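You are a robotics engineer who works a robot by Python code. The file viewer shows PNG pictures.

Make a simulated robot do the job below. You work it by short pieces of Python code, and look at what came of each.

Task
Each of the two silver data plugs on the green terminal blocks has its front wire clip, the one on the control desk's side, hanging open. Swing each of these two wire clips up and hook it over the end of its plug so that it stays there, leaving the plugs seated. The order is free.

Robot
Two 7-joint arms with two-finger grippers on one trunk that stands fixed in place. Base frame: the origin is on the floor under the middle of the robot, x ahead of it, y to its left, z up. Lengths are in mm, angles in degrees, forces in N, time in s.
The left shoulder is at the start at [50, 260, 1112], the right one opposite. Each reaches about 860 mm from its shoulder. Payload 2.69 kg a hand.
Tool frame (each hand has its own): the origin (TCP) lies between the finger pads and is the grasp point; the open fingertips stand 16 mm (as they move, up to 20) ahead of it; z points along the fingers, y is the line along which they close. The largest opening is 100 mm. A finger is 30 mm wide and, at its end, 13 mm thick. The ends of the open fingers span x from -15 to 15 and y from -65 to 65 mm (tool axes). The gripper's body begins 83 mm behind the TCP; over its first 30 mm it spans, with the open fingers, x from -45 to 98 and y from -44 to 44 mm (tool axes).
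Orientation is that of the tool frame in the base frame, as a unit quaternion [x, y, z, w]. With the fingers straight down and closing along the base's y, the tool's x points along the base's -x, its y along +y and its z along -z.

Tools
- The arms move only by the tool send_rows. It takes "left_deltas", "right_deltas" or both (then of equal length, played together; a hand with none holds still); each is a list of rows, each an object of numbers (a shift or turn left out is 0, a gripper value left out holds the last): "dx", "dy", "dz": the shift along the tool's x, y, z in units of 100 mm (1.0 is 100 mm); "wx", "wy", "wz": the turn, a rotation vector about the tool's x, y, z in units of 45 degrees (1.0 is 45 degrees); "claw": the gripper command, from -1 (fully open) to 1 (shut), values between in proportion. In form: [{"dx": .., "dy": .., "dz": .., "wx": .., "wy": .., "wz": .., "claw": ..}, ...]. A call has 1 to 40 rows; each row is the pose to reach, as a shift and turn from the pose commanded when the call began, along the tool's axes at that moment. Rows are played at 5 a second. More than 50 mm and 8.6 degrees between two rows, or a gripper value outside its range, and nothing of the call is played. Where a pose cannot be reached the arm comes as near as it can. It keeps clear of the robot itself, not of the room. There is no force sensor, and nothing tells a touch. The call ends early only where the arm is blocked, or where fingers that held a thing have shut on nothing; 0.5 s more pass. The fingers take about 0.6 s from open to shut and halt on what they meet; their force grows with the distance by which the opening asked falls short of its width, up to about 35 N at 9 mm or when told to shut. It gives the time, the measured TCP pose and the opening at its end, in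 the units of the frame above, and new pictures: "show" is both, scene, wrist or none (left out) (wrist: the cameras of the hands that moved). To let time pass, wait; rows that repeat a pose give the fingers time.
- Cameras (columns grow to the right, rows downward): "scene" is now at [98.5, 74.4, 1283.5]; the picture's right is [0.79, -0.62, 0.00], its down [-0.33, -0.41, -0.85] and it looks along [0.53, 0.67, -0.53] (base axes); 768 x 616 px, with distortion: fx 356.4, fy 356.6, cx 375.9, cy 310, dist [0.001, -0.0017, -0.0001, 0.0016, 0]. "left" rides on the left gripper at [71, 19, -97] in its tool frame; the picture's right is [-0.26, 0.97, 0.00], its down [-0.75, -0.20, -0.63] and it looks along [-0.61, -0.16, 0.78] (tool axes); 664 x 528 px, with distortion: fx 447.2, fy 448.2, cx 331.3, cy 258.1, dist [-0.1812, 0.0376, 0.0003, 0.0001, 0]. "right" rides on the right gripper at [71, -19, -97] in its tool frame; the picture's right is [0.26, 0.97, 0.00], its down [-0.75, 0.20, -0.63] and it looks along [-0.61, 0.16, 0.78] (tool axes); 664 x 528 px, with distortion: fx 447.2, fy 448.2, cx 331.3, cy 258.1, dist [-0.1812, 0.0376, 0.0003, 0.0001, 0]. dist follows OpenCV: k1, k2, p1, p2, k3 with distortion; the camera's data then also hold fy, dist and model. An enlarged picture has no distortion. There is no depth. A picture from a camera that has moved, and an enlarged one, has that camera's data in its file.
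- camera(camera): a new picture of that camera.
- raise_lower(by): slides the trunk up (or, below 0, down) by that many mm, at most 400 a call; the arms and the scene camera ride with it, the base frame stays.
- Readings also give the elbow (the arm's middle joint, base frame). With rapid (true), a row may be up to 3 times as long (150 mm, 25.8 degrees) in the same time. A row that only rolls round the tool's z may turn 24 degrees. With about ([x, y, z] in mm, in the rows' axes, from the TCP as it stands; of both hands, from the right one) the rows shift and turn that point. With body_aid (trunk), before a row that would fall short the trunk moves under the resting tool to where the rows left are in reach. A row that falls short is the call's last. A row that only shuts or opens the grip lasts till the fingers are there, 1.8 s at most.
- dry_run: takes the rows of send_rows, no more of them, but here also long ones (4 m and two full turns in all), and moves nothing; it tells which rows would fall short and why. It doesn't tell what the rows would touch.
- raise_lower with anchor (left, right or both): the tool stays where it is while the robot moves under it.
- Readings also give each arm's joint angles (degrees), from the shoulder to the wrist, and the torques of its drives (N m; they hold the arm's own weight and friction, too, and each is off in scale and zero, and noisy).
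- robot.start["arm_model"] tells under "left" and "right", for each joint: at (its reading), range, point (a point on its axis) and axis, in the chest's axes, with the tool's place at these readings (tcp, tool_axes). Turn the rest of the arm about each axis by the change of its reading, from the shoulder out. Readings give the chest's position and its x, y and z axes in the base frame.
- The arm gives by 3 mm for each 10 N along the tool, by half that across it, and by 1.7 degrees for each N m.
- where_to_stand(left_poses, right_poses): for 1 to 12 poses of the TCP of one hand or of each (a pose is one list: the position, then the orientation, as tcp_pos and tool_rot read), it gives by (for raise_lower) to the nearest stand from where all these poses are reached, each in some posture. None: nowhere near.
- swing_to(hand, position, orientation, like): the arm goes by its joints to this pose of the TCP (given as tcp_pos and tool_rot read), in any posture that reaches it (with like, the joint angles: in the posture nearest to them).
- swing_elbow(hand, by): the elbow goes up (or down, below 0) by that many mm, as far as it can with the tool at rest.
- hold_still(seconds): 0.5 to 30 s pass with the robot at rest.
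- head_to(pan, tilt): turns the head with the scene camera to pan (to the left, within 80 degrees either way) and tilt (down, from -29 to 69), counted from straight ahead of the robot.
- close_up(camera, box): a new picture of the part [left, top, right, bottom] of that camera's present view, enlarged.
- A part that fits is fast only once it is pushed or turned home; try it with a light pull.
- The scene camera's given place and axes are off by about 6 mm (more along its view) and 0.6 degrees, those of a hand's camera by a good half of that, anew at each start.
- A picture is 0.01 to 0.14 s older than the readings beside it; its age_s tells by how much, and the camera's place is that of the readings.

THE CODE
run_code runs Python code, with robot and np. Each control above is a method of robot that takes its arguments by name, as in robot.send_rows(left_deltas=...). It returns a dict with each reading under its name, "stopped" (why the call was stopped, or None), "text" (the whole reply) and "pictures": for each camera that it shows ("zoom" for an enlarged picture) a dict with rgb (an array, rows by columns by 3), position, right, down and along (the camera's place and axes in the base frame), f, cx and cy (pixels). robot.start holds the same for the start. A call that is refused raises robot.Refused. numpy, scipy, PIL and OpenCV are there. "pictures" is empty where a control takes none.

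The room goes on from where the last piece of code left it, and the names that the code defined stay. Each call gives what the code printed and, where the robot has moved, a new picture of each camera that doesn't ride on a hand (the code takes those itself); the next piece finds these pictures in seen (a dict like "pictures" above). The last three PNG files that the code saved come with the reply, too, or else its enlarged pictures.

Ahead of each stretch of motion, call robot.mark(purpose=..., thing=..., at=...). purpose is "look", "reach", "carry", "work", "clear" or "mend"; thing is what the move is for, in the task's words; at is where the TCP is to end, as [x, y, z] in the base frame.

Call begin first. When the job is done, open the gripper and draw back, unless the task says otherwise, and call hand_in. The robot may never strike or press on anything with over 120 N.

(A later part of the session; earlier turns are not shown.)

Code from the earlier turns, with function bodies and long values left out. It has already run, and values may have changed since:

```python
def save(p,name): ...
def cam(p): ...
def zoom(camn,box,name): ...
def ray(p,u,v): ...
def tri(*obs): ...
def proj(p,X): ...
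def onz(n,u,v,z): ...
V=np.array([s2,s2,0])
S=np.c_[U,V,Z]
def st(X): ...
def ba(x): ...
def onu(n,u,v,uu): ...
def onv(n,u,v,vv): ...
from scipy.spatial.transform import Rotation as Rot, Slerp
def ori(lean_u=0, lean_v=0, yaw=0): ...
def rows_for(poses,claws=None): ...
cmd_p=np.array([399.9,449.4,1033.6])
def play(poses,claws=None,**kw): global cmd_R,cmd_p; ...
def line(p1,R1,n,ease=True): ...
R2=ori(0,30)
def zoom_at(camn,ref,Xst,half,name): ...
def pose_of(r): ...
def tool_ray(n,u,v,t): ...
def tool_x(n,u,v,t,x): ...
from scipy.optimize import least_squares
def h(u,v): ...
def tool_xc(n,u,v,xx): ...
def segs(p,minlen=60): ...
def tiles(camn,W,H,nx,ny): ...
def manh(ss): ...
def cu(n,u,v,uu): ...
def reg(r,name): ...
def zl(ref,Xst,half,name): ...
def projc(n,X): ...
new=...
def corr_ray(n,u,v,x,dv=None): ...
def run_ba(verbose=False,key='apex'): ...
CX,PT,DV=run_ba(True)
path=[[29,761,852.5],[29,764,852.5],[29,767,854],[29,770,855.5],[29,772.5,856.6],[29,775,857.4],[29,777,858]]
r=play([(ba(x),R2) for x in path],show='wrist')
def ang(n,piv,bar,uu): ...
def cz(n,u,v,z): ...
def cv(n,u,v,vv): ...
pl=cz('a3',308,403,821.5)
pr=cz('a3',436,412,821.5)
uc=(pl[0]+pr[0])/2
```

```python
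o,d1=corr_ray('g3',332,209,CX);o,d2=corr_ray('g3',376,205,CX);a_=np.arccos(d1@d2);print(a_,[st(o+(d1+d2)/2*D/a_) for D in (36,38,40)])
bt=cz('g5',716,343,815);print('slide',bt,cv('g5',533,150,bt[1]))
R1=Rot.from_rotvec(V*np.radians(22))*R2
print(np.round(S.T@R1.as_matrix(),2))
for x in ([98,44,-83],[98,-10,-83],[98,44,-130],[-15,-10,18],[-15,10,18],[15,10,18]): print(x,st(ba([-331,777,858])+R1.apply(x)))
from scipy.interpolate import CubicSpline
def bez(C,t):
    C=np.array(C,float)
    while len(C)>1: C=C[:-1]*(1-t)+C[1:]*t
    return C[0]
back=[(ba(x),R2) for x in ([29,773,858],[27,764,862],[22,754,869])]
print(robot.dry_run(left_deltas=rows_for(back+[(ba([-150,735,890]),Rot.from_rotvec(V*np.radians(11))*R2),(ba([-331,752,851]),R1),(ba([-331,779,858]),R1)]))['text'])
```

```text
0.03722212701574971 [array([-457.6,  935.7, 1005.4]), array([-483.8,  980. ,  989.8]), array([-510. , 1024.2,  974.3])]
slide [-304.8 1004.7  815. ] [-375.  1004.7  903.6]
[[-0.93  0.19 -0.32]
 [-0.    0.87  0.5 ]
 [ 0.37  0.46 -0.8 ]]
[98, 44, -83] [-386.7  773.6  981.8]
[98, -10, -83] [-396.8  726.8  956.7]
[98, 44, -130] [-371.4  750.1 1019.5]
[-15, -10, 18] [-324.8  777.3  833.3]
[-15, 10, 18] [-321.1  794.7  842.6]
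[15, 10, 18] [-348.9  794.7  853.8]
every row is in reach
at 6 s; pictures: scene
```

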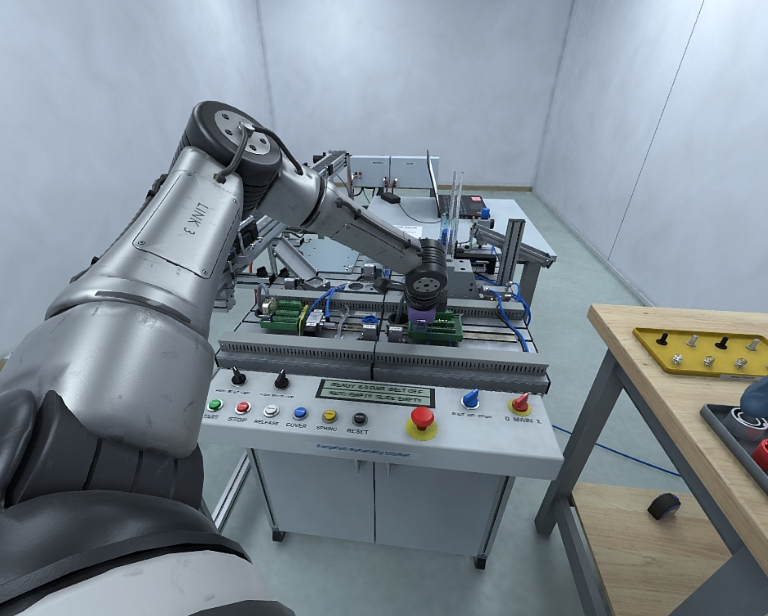

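```python
path=[[29,773,858],[27,762,862],[22,750,870]]
robot.mark(purpose='clear',thing='front wire clip of the right data plug (XT2)',at=[float(x) for x in ba(path[-1])])
r=play([(ba(x),R2) for x in path],show='wrist')
reg(r,'l4');zl('l4',[27,832,838],85,'l4z')
```

```text
stopped None t 6.9 cmd [ 22. 750. 870.] meas [ 20.4 750.2 871.3] roterr [ 0.04 -0.09 -0.08] w 0.0
 q [-51.4, 125.5, 22.6, 95.9, 74.5, -49.4, -0.2] tau [13.12, 6.58, 6.76, -1.67, -0.41, -0.2, -0.21] elbow [-219.8  523.4 1221.6] chest [0.1, 0.1, 1112.2]
at 7 s; pictures: scene, l4.png, l4z.png
```

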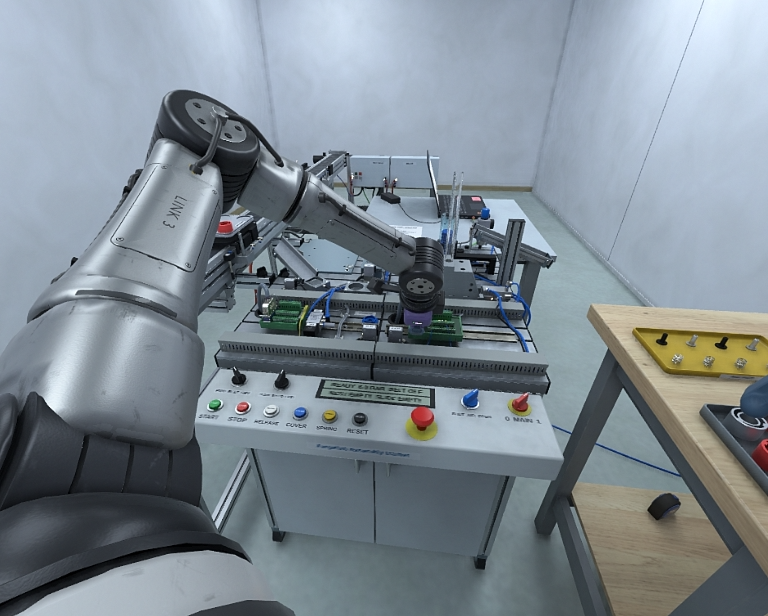

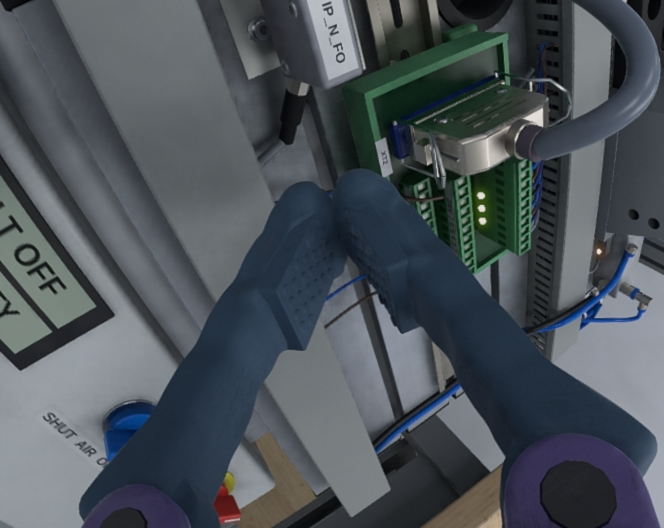

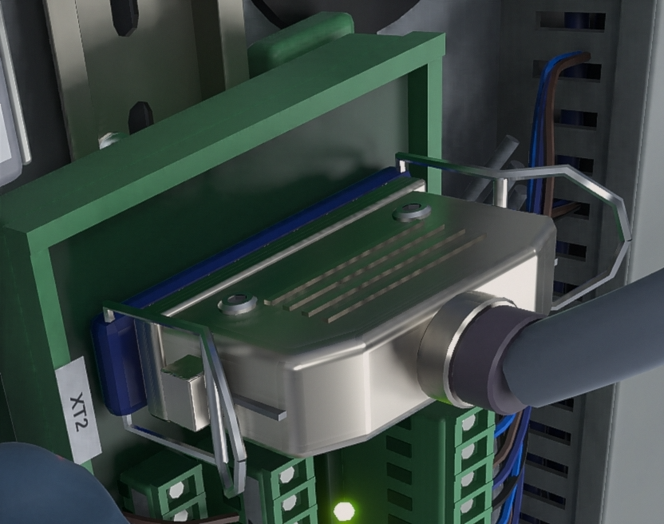

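```python
ang('l4z',(107,305),(203,331),18.5);ang('l4z',(399,157),(500,174),18.5)
R1=Rot.from_rotvec(V*np.radians(10))*R2
C=[[22,750,870],[-40,725,890],[-300,725,885],[-331,752,852.5]]
n=13;sl=Slerp([0,1],Rot.concatenate([R2,R1]));ps=[]
for i in range(1,n+1):
    s=(1-np.cos(np.pi*i/n))/2;ps.append((ba(bez(C,s)),sl(min(s,1))))
print([st(p).tolist() for p,_ in ps])
dr=robot.dry_run(left_deltas=rows_for(ps))['text'];print(dr)
if 'every row' in dr:
    robot.mark(purpose='reach',thing='front wire clip of the left data plug (XT1)',at=[float(x) for x in ps[-1][0]])
    r=play(ps,show='wrist')
    reg(r,'l5');zl('l5',[-333,797,838],70,'l5z')
```

```text
l4z [ 18.5 803.5 827. ] [ 18.5 805.  845.7] r 18.8 angle toward desk -4.6
l4z [ 18.5 858.4 827.1] [ 18.5 857.9 845.7] r 18.6 angle toward desk 1.5
[[19.2, 748.9, 870.9], [9.5, 746.0, 873.2], [-9.9, 741.8, 876.4], [-41.6, 737.3, 879.4], [-85.5, 733.7, 881.5], [-138.3, 731.7, 881.7], [-193.6, 731.9, 879.6], [-243.8, 734.2, 875.5], [-283.2, 738.3, 869.7], [-309.3, 743.1, 863.5], [-323.5, 747.6, 857.8], [-329.5, 750.8, 853.9], [-331.0, 752.0, 852.5]]
every row is in reach
Traceback (most recent call last):
  File "code22", line 11, in <module>
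    r=play(ps,show='wrist')
  File "code8", line 5, in play
    r=robot.send_rows(left_deltas=rows_for(poses,claws),**kw)
Refused: row 6 steps farther than a row can; nothing moved
at 7 s; pictures: scene
```

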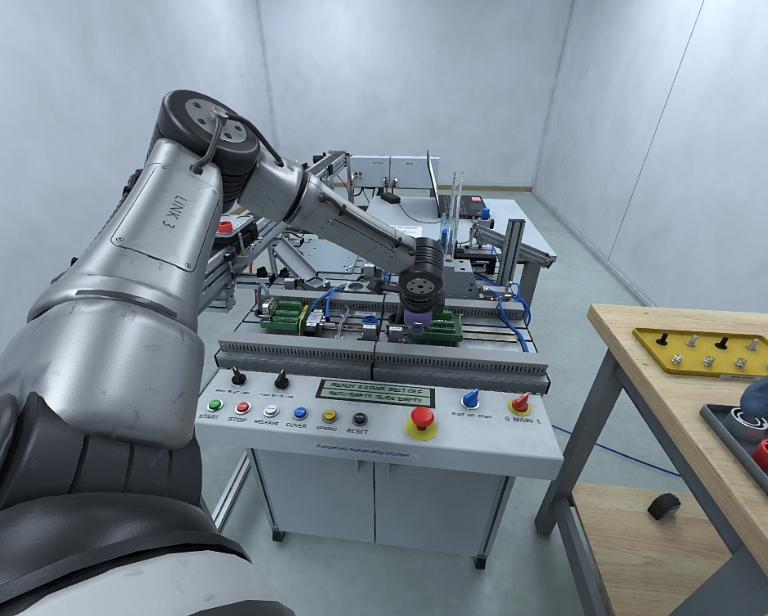

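```python
n=13;ps=[]
for i in range(1,n+1):
    t=i/n;s=.6*t+.4*(1-np.cos(np.pi*t))/2;ps.append((ba(bez(C,s)),sl(min(s,1))))
print(np.round(np.linalg.norm(np.diff([cmd_p]+[p for p,_ in ps],axis=0),axis=1)))
robot.mark(purpose='reach',thing='front wire clip of the left data plug (XT1)',at=[float(x) for x in ps[-1][0]])
r=play(ps,show='wrist')
reg(r,'l5');zl('l5',[-333,797,838],70,'l5z')
```

```text
[12. 18. 25. 32. 39. 42. 43. 41. 36. 29. 21. 14.  9.]
stopped None t 10.2 cmd [-331.   752.   852.5] meas [-331.7  752.9  853.7] roterr [-0.21  0.09 -0.19] w 0.0
 q [8.8, 116.9, -57.7, 95.9, 76.9, -26.6, -34.2] tau [4.38, 16.2, 5.27, -1.87, -0.42, 0.04, -0.13] elbow [-368.6  426.2 1246.1] chest [-0.0, 0.2, 1112.4]
at 10 s; pictures: scene, l5.png, l5z.png
```

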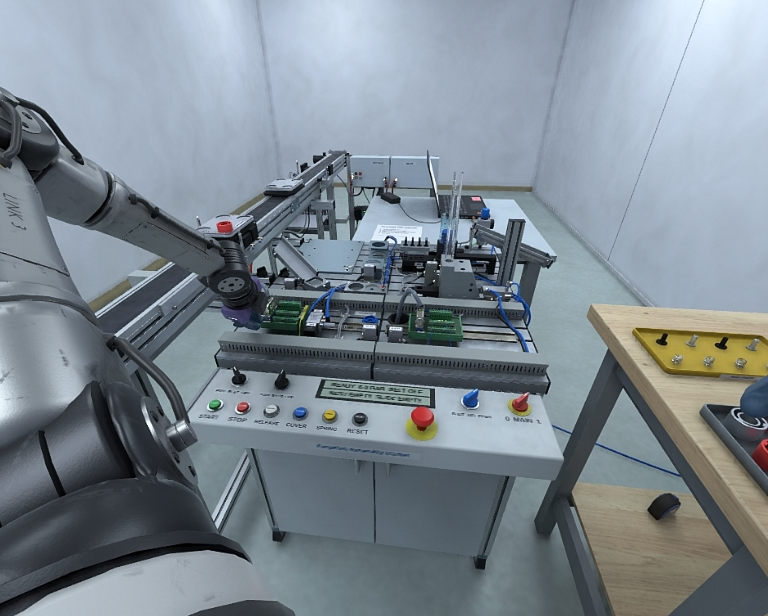

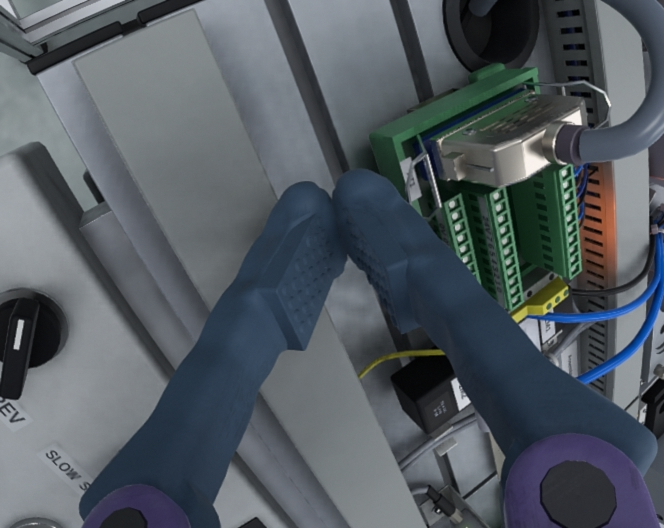

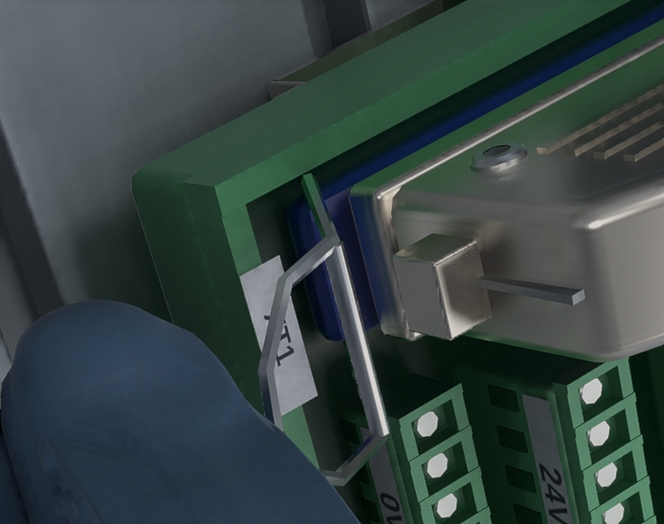

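```python
def fit_off(n,obs,t0):
    def res(t): return np.concatenate([projc(n,PT[k]+ba(t))[0]-o for k,o in obs.items()])
    s=least_squares(res,np.array(t0,float));print(n,'offset',np.round(s.x,1),'res',np.round(s.fun));return s.x
o5={'pivL':(308,178),'lugFL':(437,267),'lugFR':(451,341),'lugBL':(476,240),'lugBR':(491,316),'rib':(578,297)}
t5=fit_off('l5z',o5,[-360,0,0])
fit_off('l2z',{k:new[k] for k in o5},[0,0,0])
fit_off('l3z',{'pivL':(264,147),'lugFL':(378,270),'rib':(517,330),'labTL':(230,225),'boxFL':(126,42),'led1':(656,441)},[0,0,0])
ang('l5z',(308,178),(333,240),19.5+t5[0])
print(cz('l5z',308,178,821.2),cu('l5z',271,425,29.4+t5[0]))
zoom('scene',[400,290,445,335],'b4');zoom('scene',[240,285,290,335],'a4')
```

```text
l5z offset [-3.573e+02  8.000e-01 -1.000e-01] res [-0.  2. -3. -2.  1. -1.  1.  1. -0. -0.  1.  1.]
l2z offset [-0.8  0.  -0.2] res [-1.  0. -0.  1.  1.  0.  0. -0.  1. -2. -0. -0.]
l3z offset [-0.1 -0.3 -0.2] res [-0. -3.  0.  1.  0. -0.  0. -0. -1.  3.  1. -2.]
l5z [-337.8  807.7  820.7] [-337.8  797.5  838.2] r 20.3 angle toward desk 30.2
[-338.   807.4  821.2] [-327.9  782.8  844.4]
at 10 s; pictures: b4.png, a4.png
```

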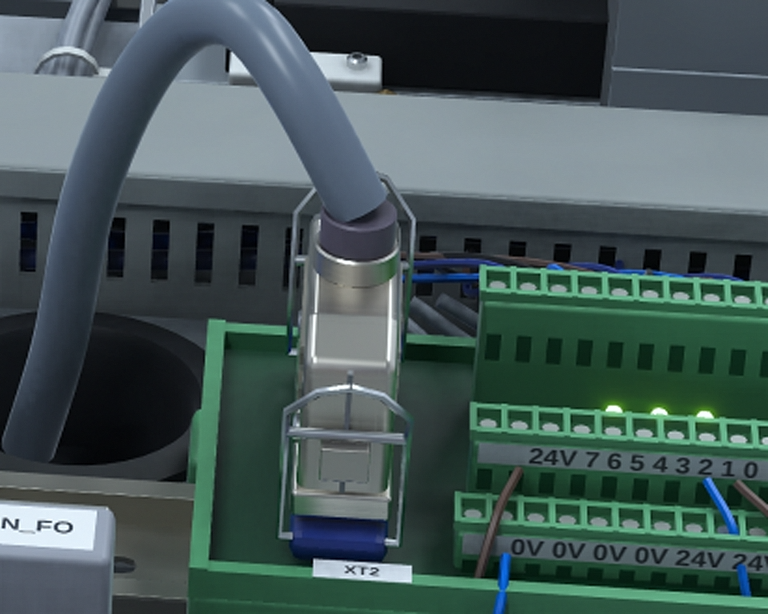

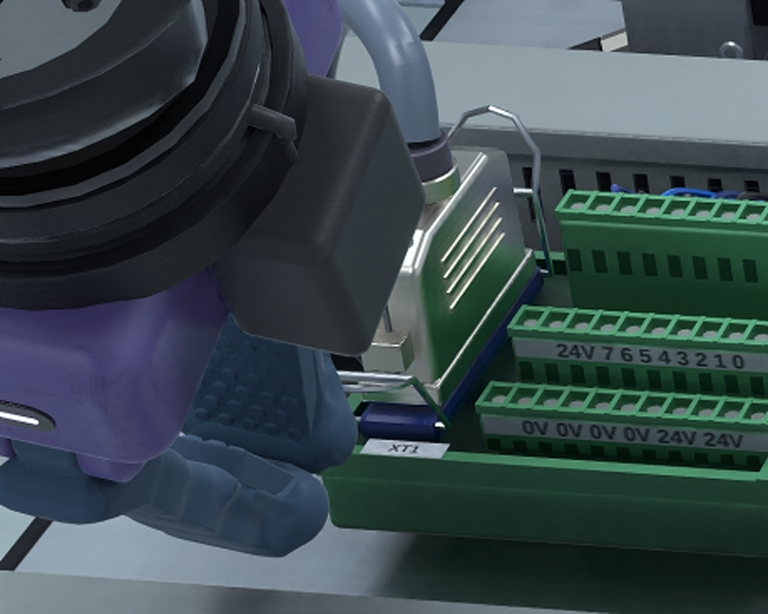

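```python
path=[[-329.5,756.5,850.5],[-328.5,761,849.8],[-328.5,764,851.7],[-328.5,767,853.5],[-328.5,770,855],[-328.5,772.7,856.1],[-328.5,775.3,856.9],[-328.5,777.5,857.5]]
robot.mark(purpose='work',thing='front wire clip of the left data plug (XT1)',at=[float(x) for x in ba(path[-1])])
r=play([(ba(x),R1) for x in path],show='wrist')
reg(r,'l6');zl('l6',[-330,815,838],75,'l6z')
```

```text
stopped None t 12.2 cmd [-328.5  777.5  857.5] meas [-328.1  778.2  860.6] roterr [ 0.16  0.12 -0.25] w 0.0
 q [8.1, 113.8, -53.1, 90.3, 82.0, -29.9, -41.6] tau [3.52, 14.95, 5.16, -1.29, -0.08, -0.13, -0.2] elbow [-368.5  435.1 1230.5] chest [-0.2, -0.3, 1112.4]
at 12 s; pictures: scene, l6.png, l6z.png
```

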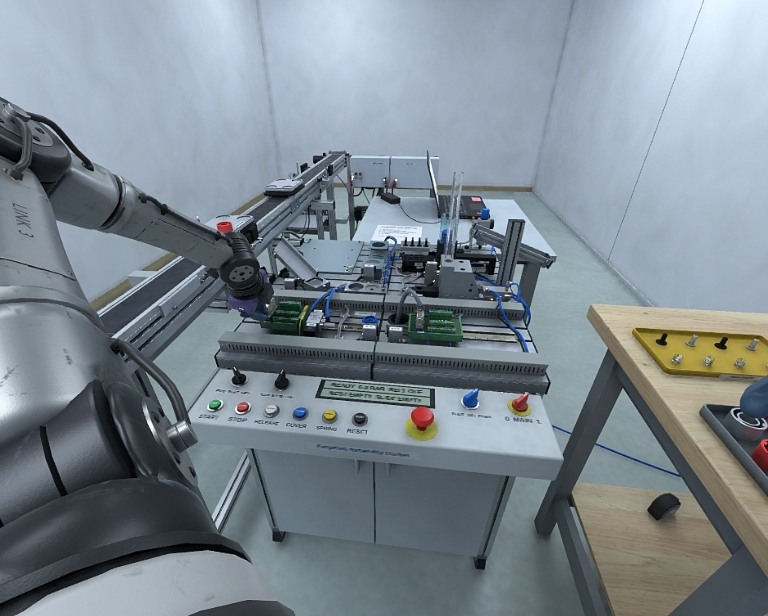

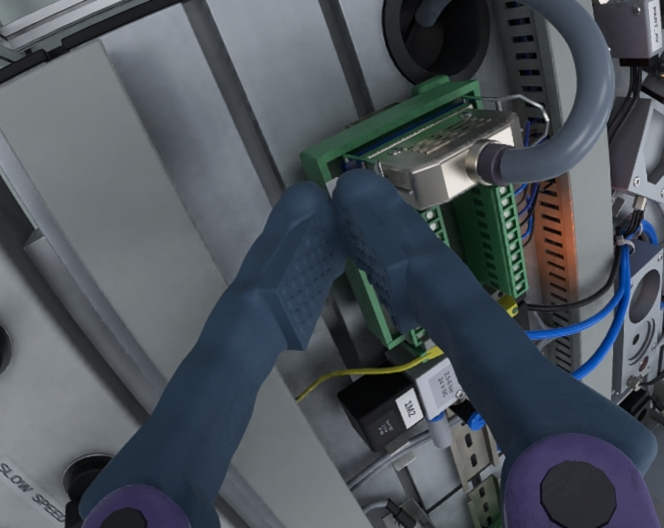

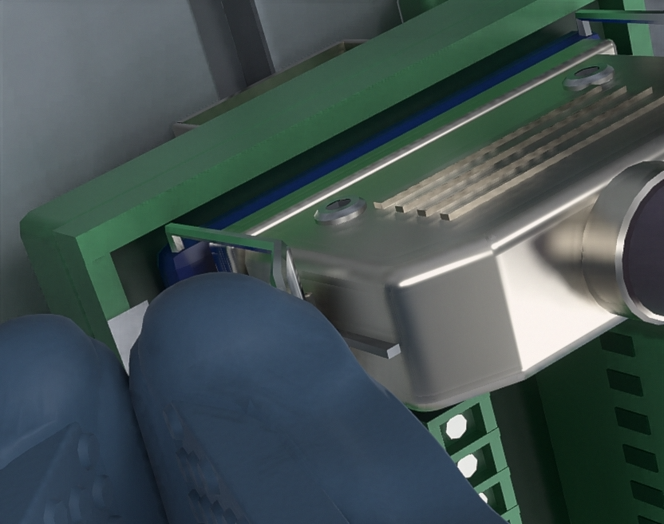

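```python
t6=fit_off('l6z',{'pivL':(171,229),'rib':(393,351),'labTL':(149,299),'rpivL':(581,15)},[-358,0,0])
ang('l6z',(171,229),(278,246),19.5+t6[0])
ang('l6z',(171,229),(278,246),cz('l6z',171,229,821.2)[0])
zl('l6',[-333,806,838],30,'l6zz')
zoom('scene',[245,285,290,330],'a5')
```

```text
l6z offset [-357.6    0.5   -0.8] res [ 1. -1. -1. -0. -1.  1.  1.  1.]
l6z [-338.1  806.9  820.5] [-338.1  808.4  840.2] r 19.8 angle toward desk -4.4
l6z [-338.3  806.6  821.1] [-338.3  808.1  840.8] r 19.8 angle toward desk -4.4
at 12 s; pictures: l6zz.png, a5.png
```

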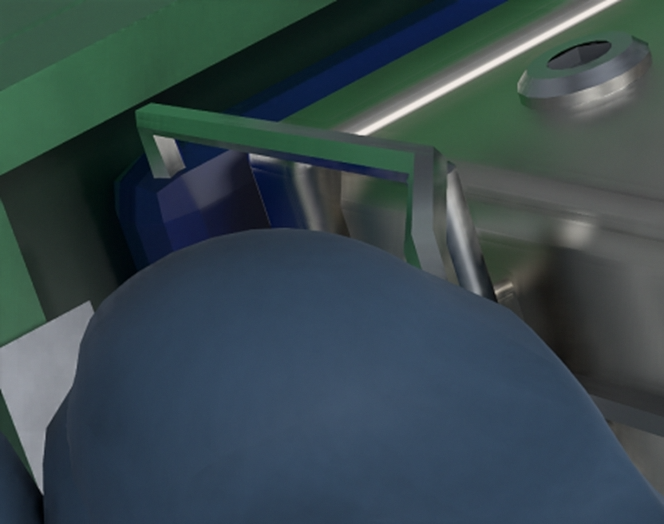

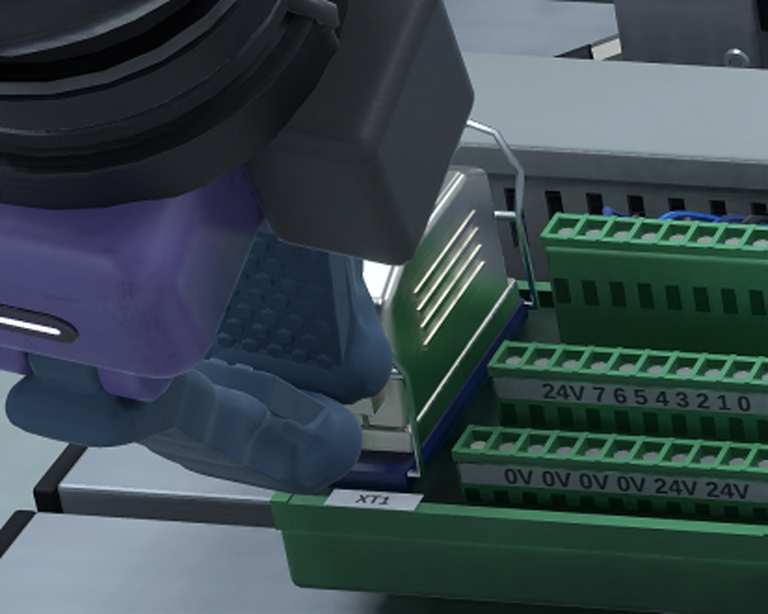

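```python
C=[[-328.5,777.5,857.5],[-328.5,735,860],[-310,715,900],[-290,700,965]]
n=8;ps=[];cl=[]
for i in range(1,n+1):
    t=i/n;s=.5*t+.5*(1-np.cos(np.pi*t))/2;x=bez(C,s);ps.append((ba(x),R1));cl.append(-1 if x[2]>905 else 1)
print([st(p).tolist() for p,_ in ps],cl)
dr=robot.dry_run(left_deltas=rows_for(ps))['text'];print(dr)
if 'every row' in dr:
    robot.mark(purpose='clear',thing='front wire clip of the left data plug (XT1)',at=[float(x) for x in ps[-1][0]])
    r=play(ps,cl,show='wrist')
    reg(r,'l7');zl('l7',[-330,830,838],45,'l7z')
    zoom('scene',[246,278,300,332],'a6');zoom('scene',[400,290,445,335],'b6')
```

```text
[[-328.1, 767.5, 858.9], [-326.5, 754.7, 863.3], [-322.7, 741.1, 872.7], [-316.8, 728.4, 887.8], [-309.3, 717.8, 907.6], [-301.6, 709.6, 929.4], [-294.9, 703.8, 949.6], [-290.0, 700.0, 965.0]] [1, 1, 1, 1, -1, -1, -1, -1]
every row is in reach
stopped None t 14.3 cmd [-290.  700.  965.] meas [-289.9  700.9  964.9] roterr [0.16 0.14 0.12] w 99.6
 q [14.8, 135.6, -53.9, 112.5, 88.6, -33.0, -36.9] tau [3.03, 12.13, 5.24, -2.67, -0.46, -0.02, -0.13] elbow [-352.8  359.5 1332.6] chest [-0.0, 0.2, 1112.3]
Traceback (most recent call last):
  File "code27", line 10, in <module>
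    reg(r,'l7');zl('l7',[-330,830,838],45,'l7z')
                ~~^^^^^^^^^^^^^^^^^^^^^^^^^^^^^^
  File "code14", line 11, in zl
    zoom_at('left',ref,Xst,half,name);HP[name]=ref
    ~~~~~~~^^^^^^^^^^^^^^^^^^^^^^^^^^
  File "code8", line 27, in zoom_at
    return zoom(camn,[int(u-half*1.25),int(v-half),int(u+half*1.25),int(v+half)],name)
  File "code2", line 3, in zoom
    r=robot.close_up(camera=camn,box=box);p=r['pictures']['zoom'];P[name]=p;save(p,name+'.png');return p
Refused: -26 is not a number from 0 to 528
at 14 s; pictures: scene, l7.png
```

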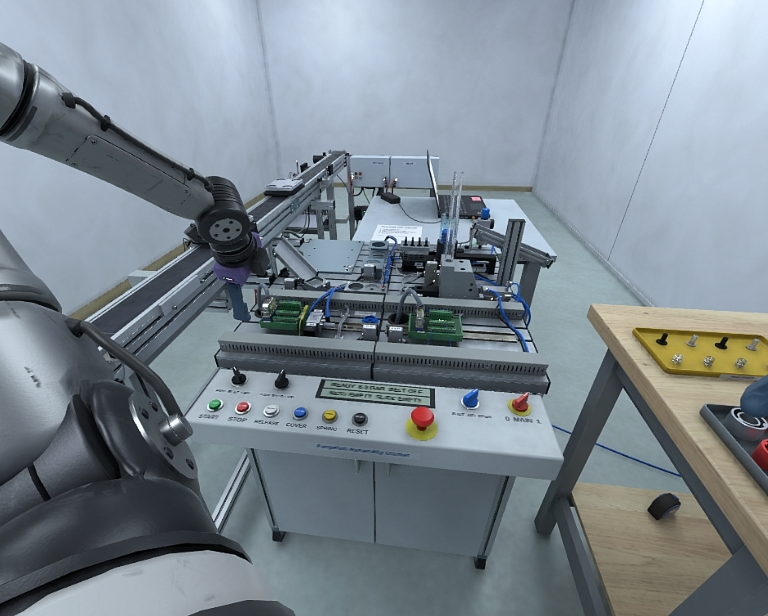

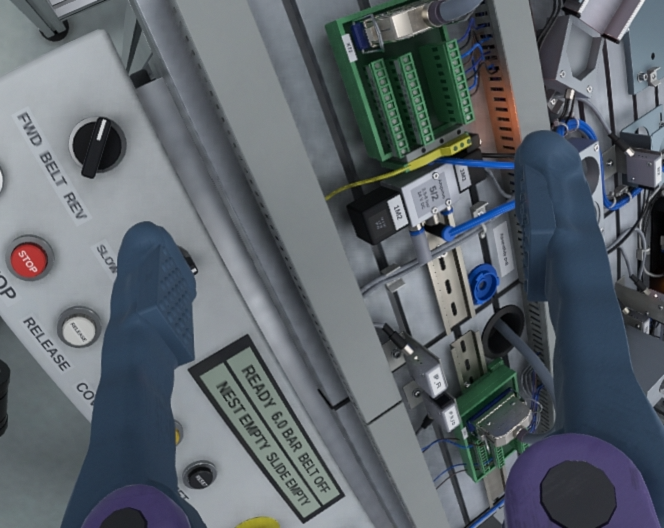

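```python
zoom('scene',[246,278,300,332],'a6');zoom('scene',[400,290,445,335],'b6');zoom('left',[335,0,425,72],'l7z')
```

```text
at 14 s; pictures: a6.png, b6.png, l7z.png
```

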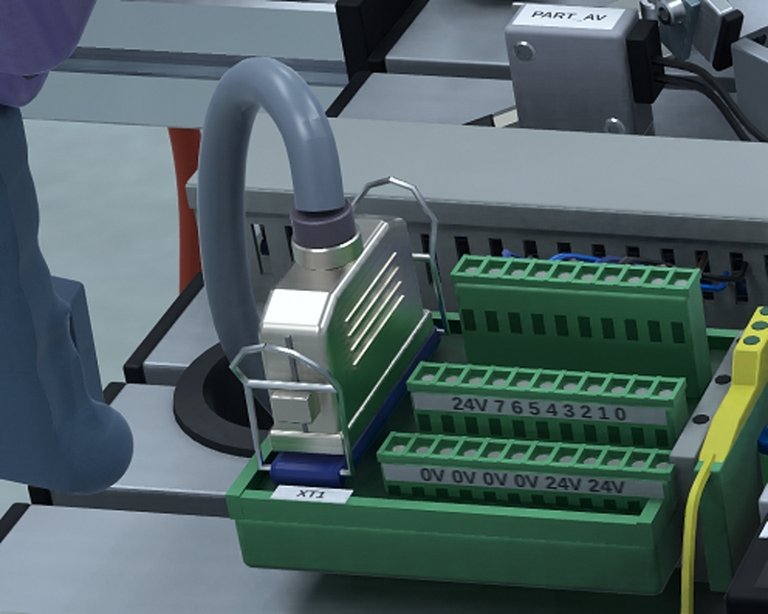

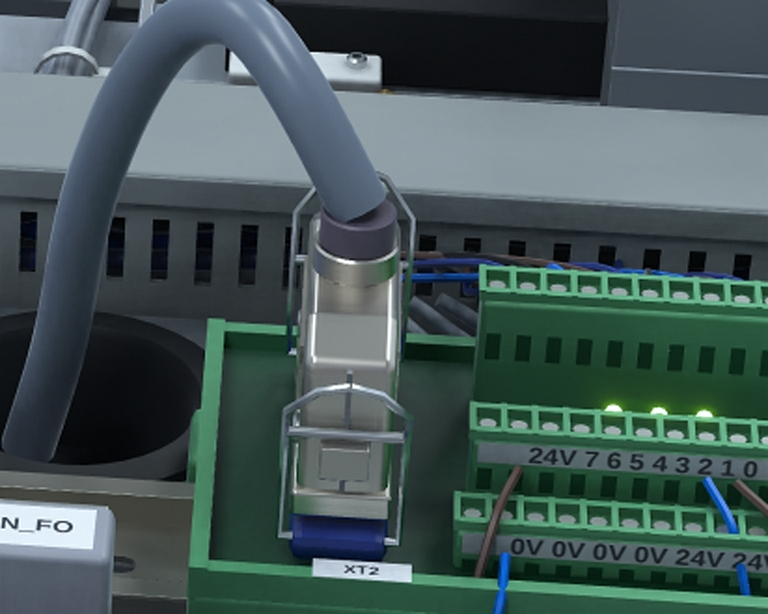

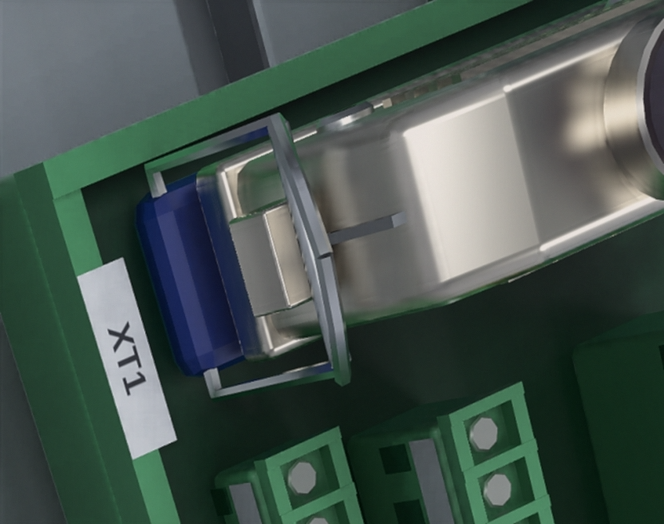

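Request:
hand_in()

```text
Handed in.
```

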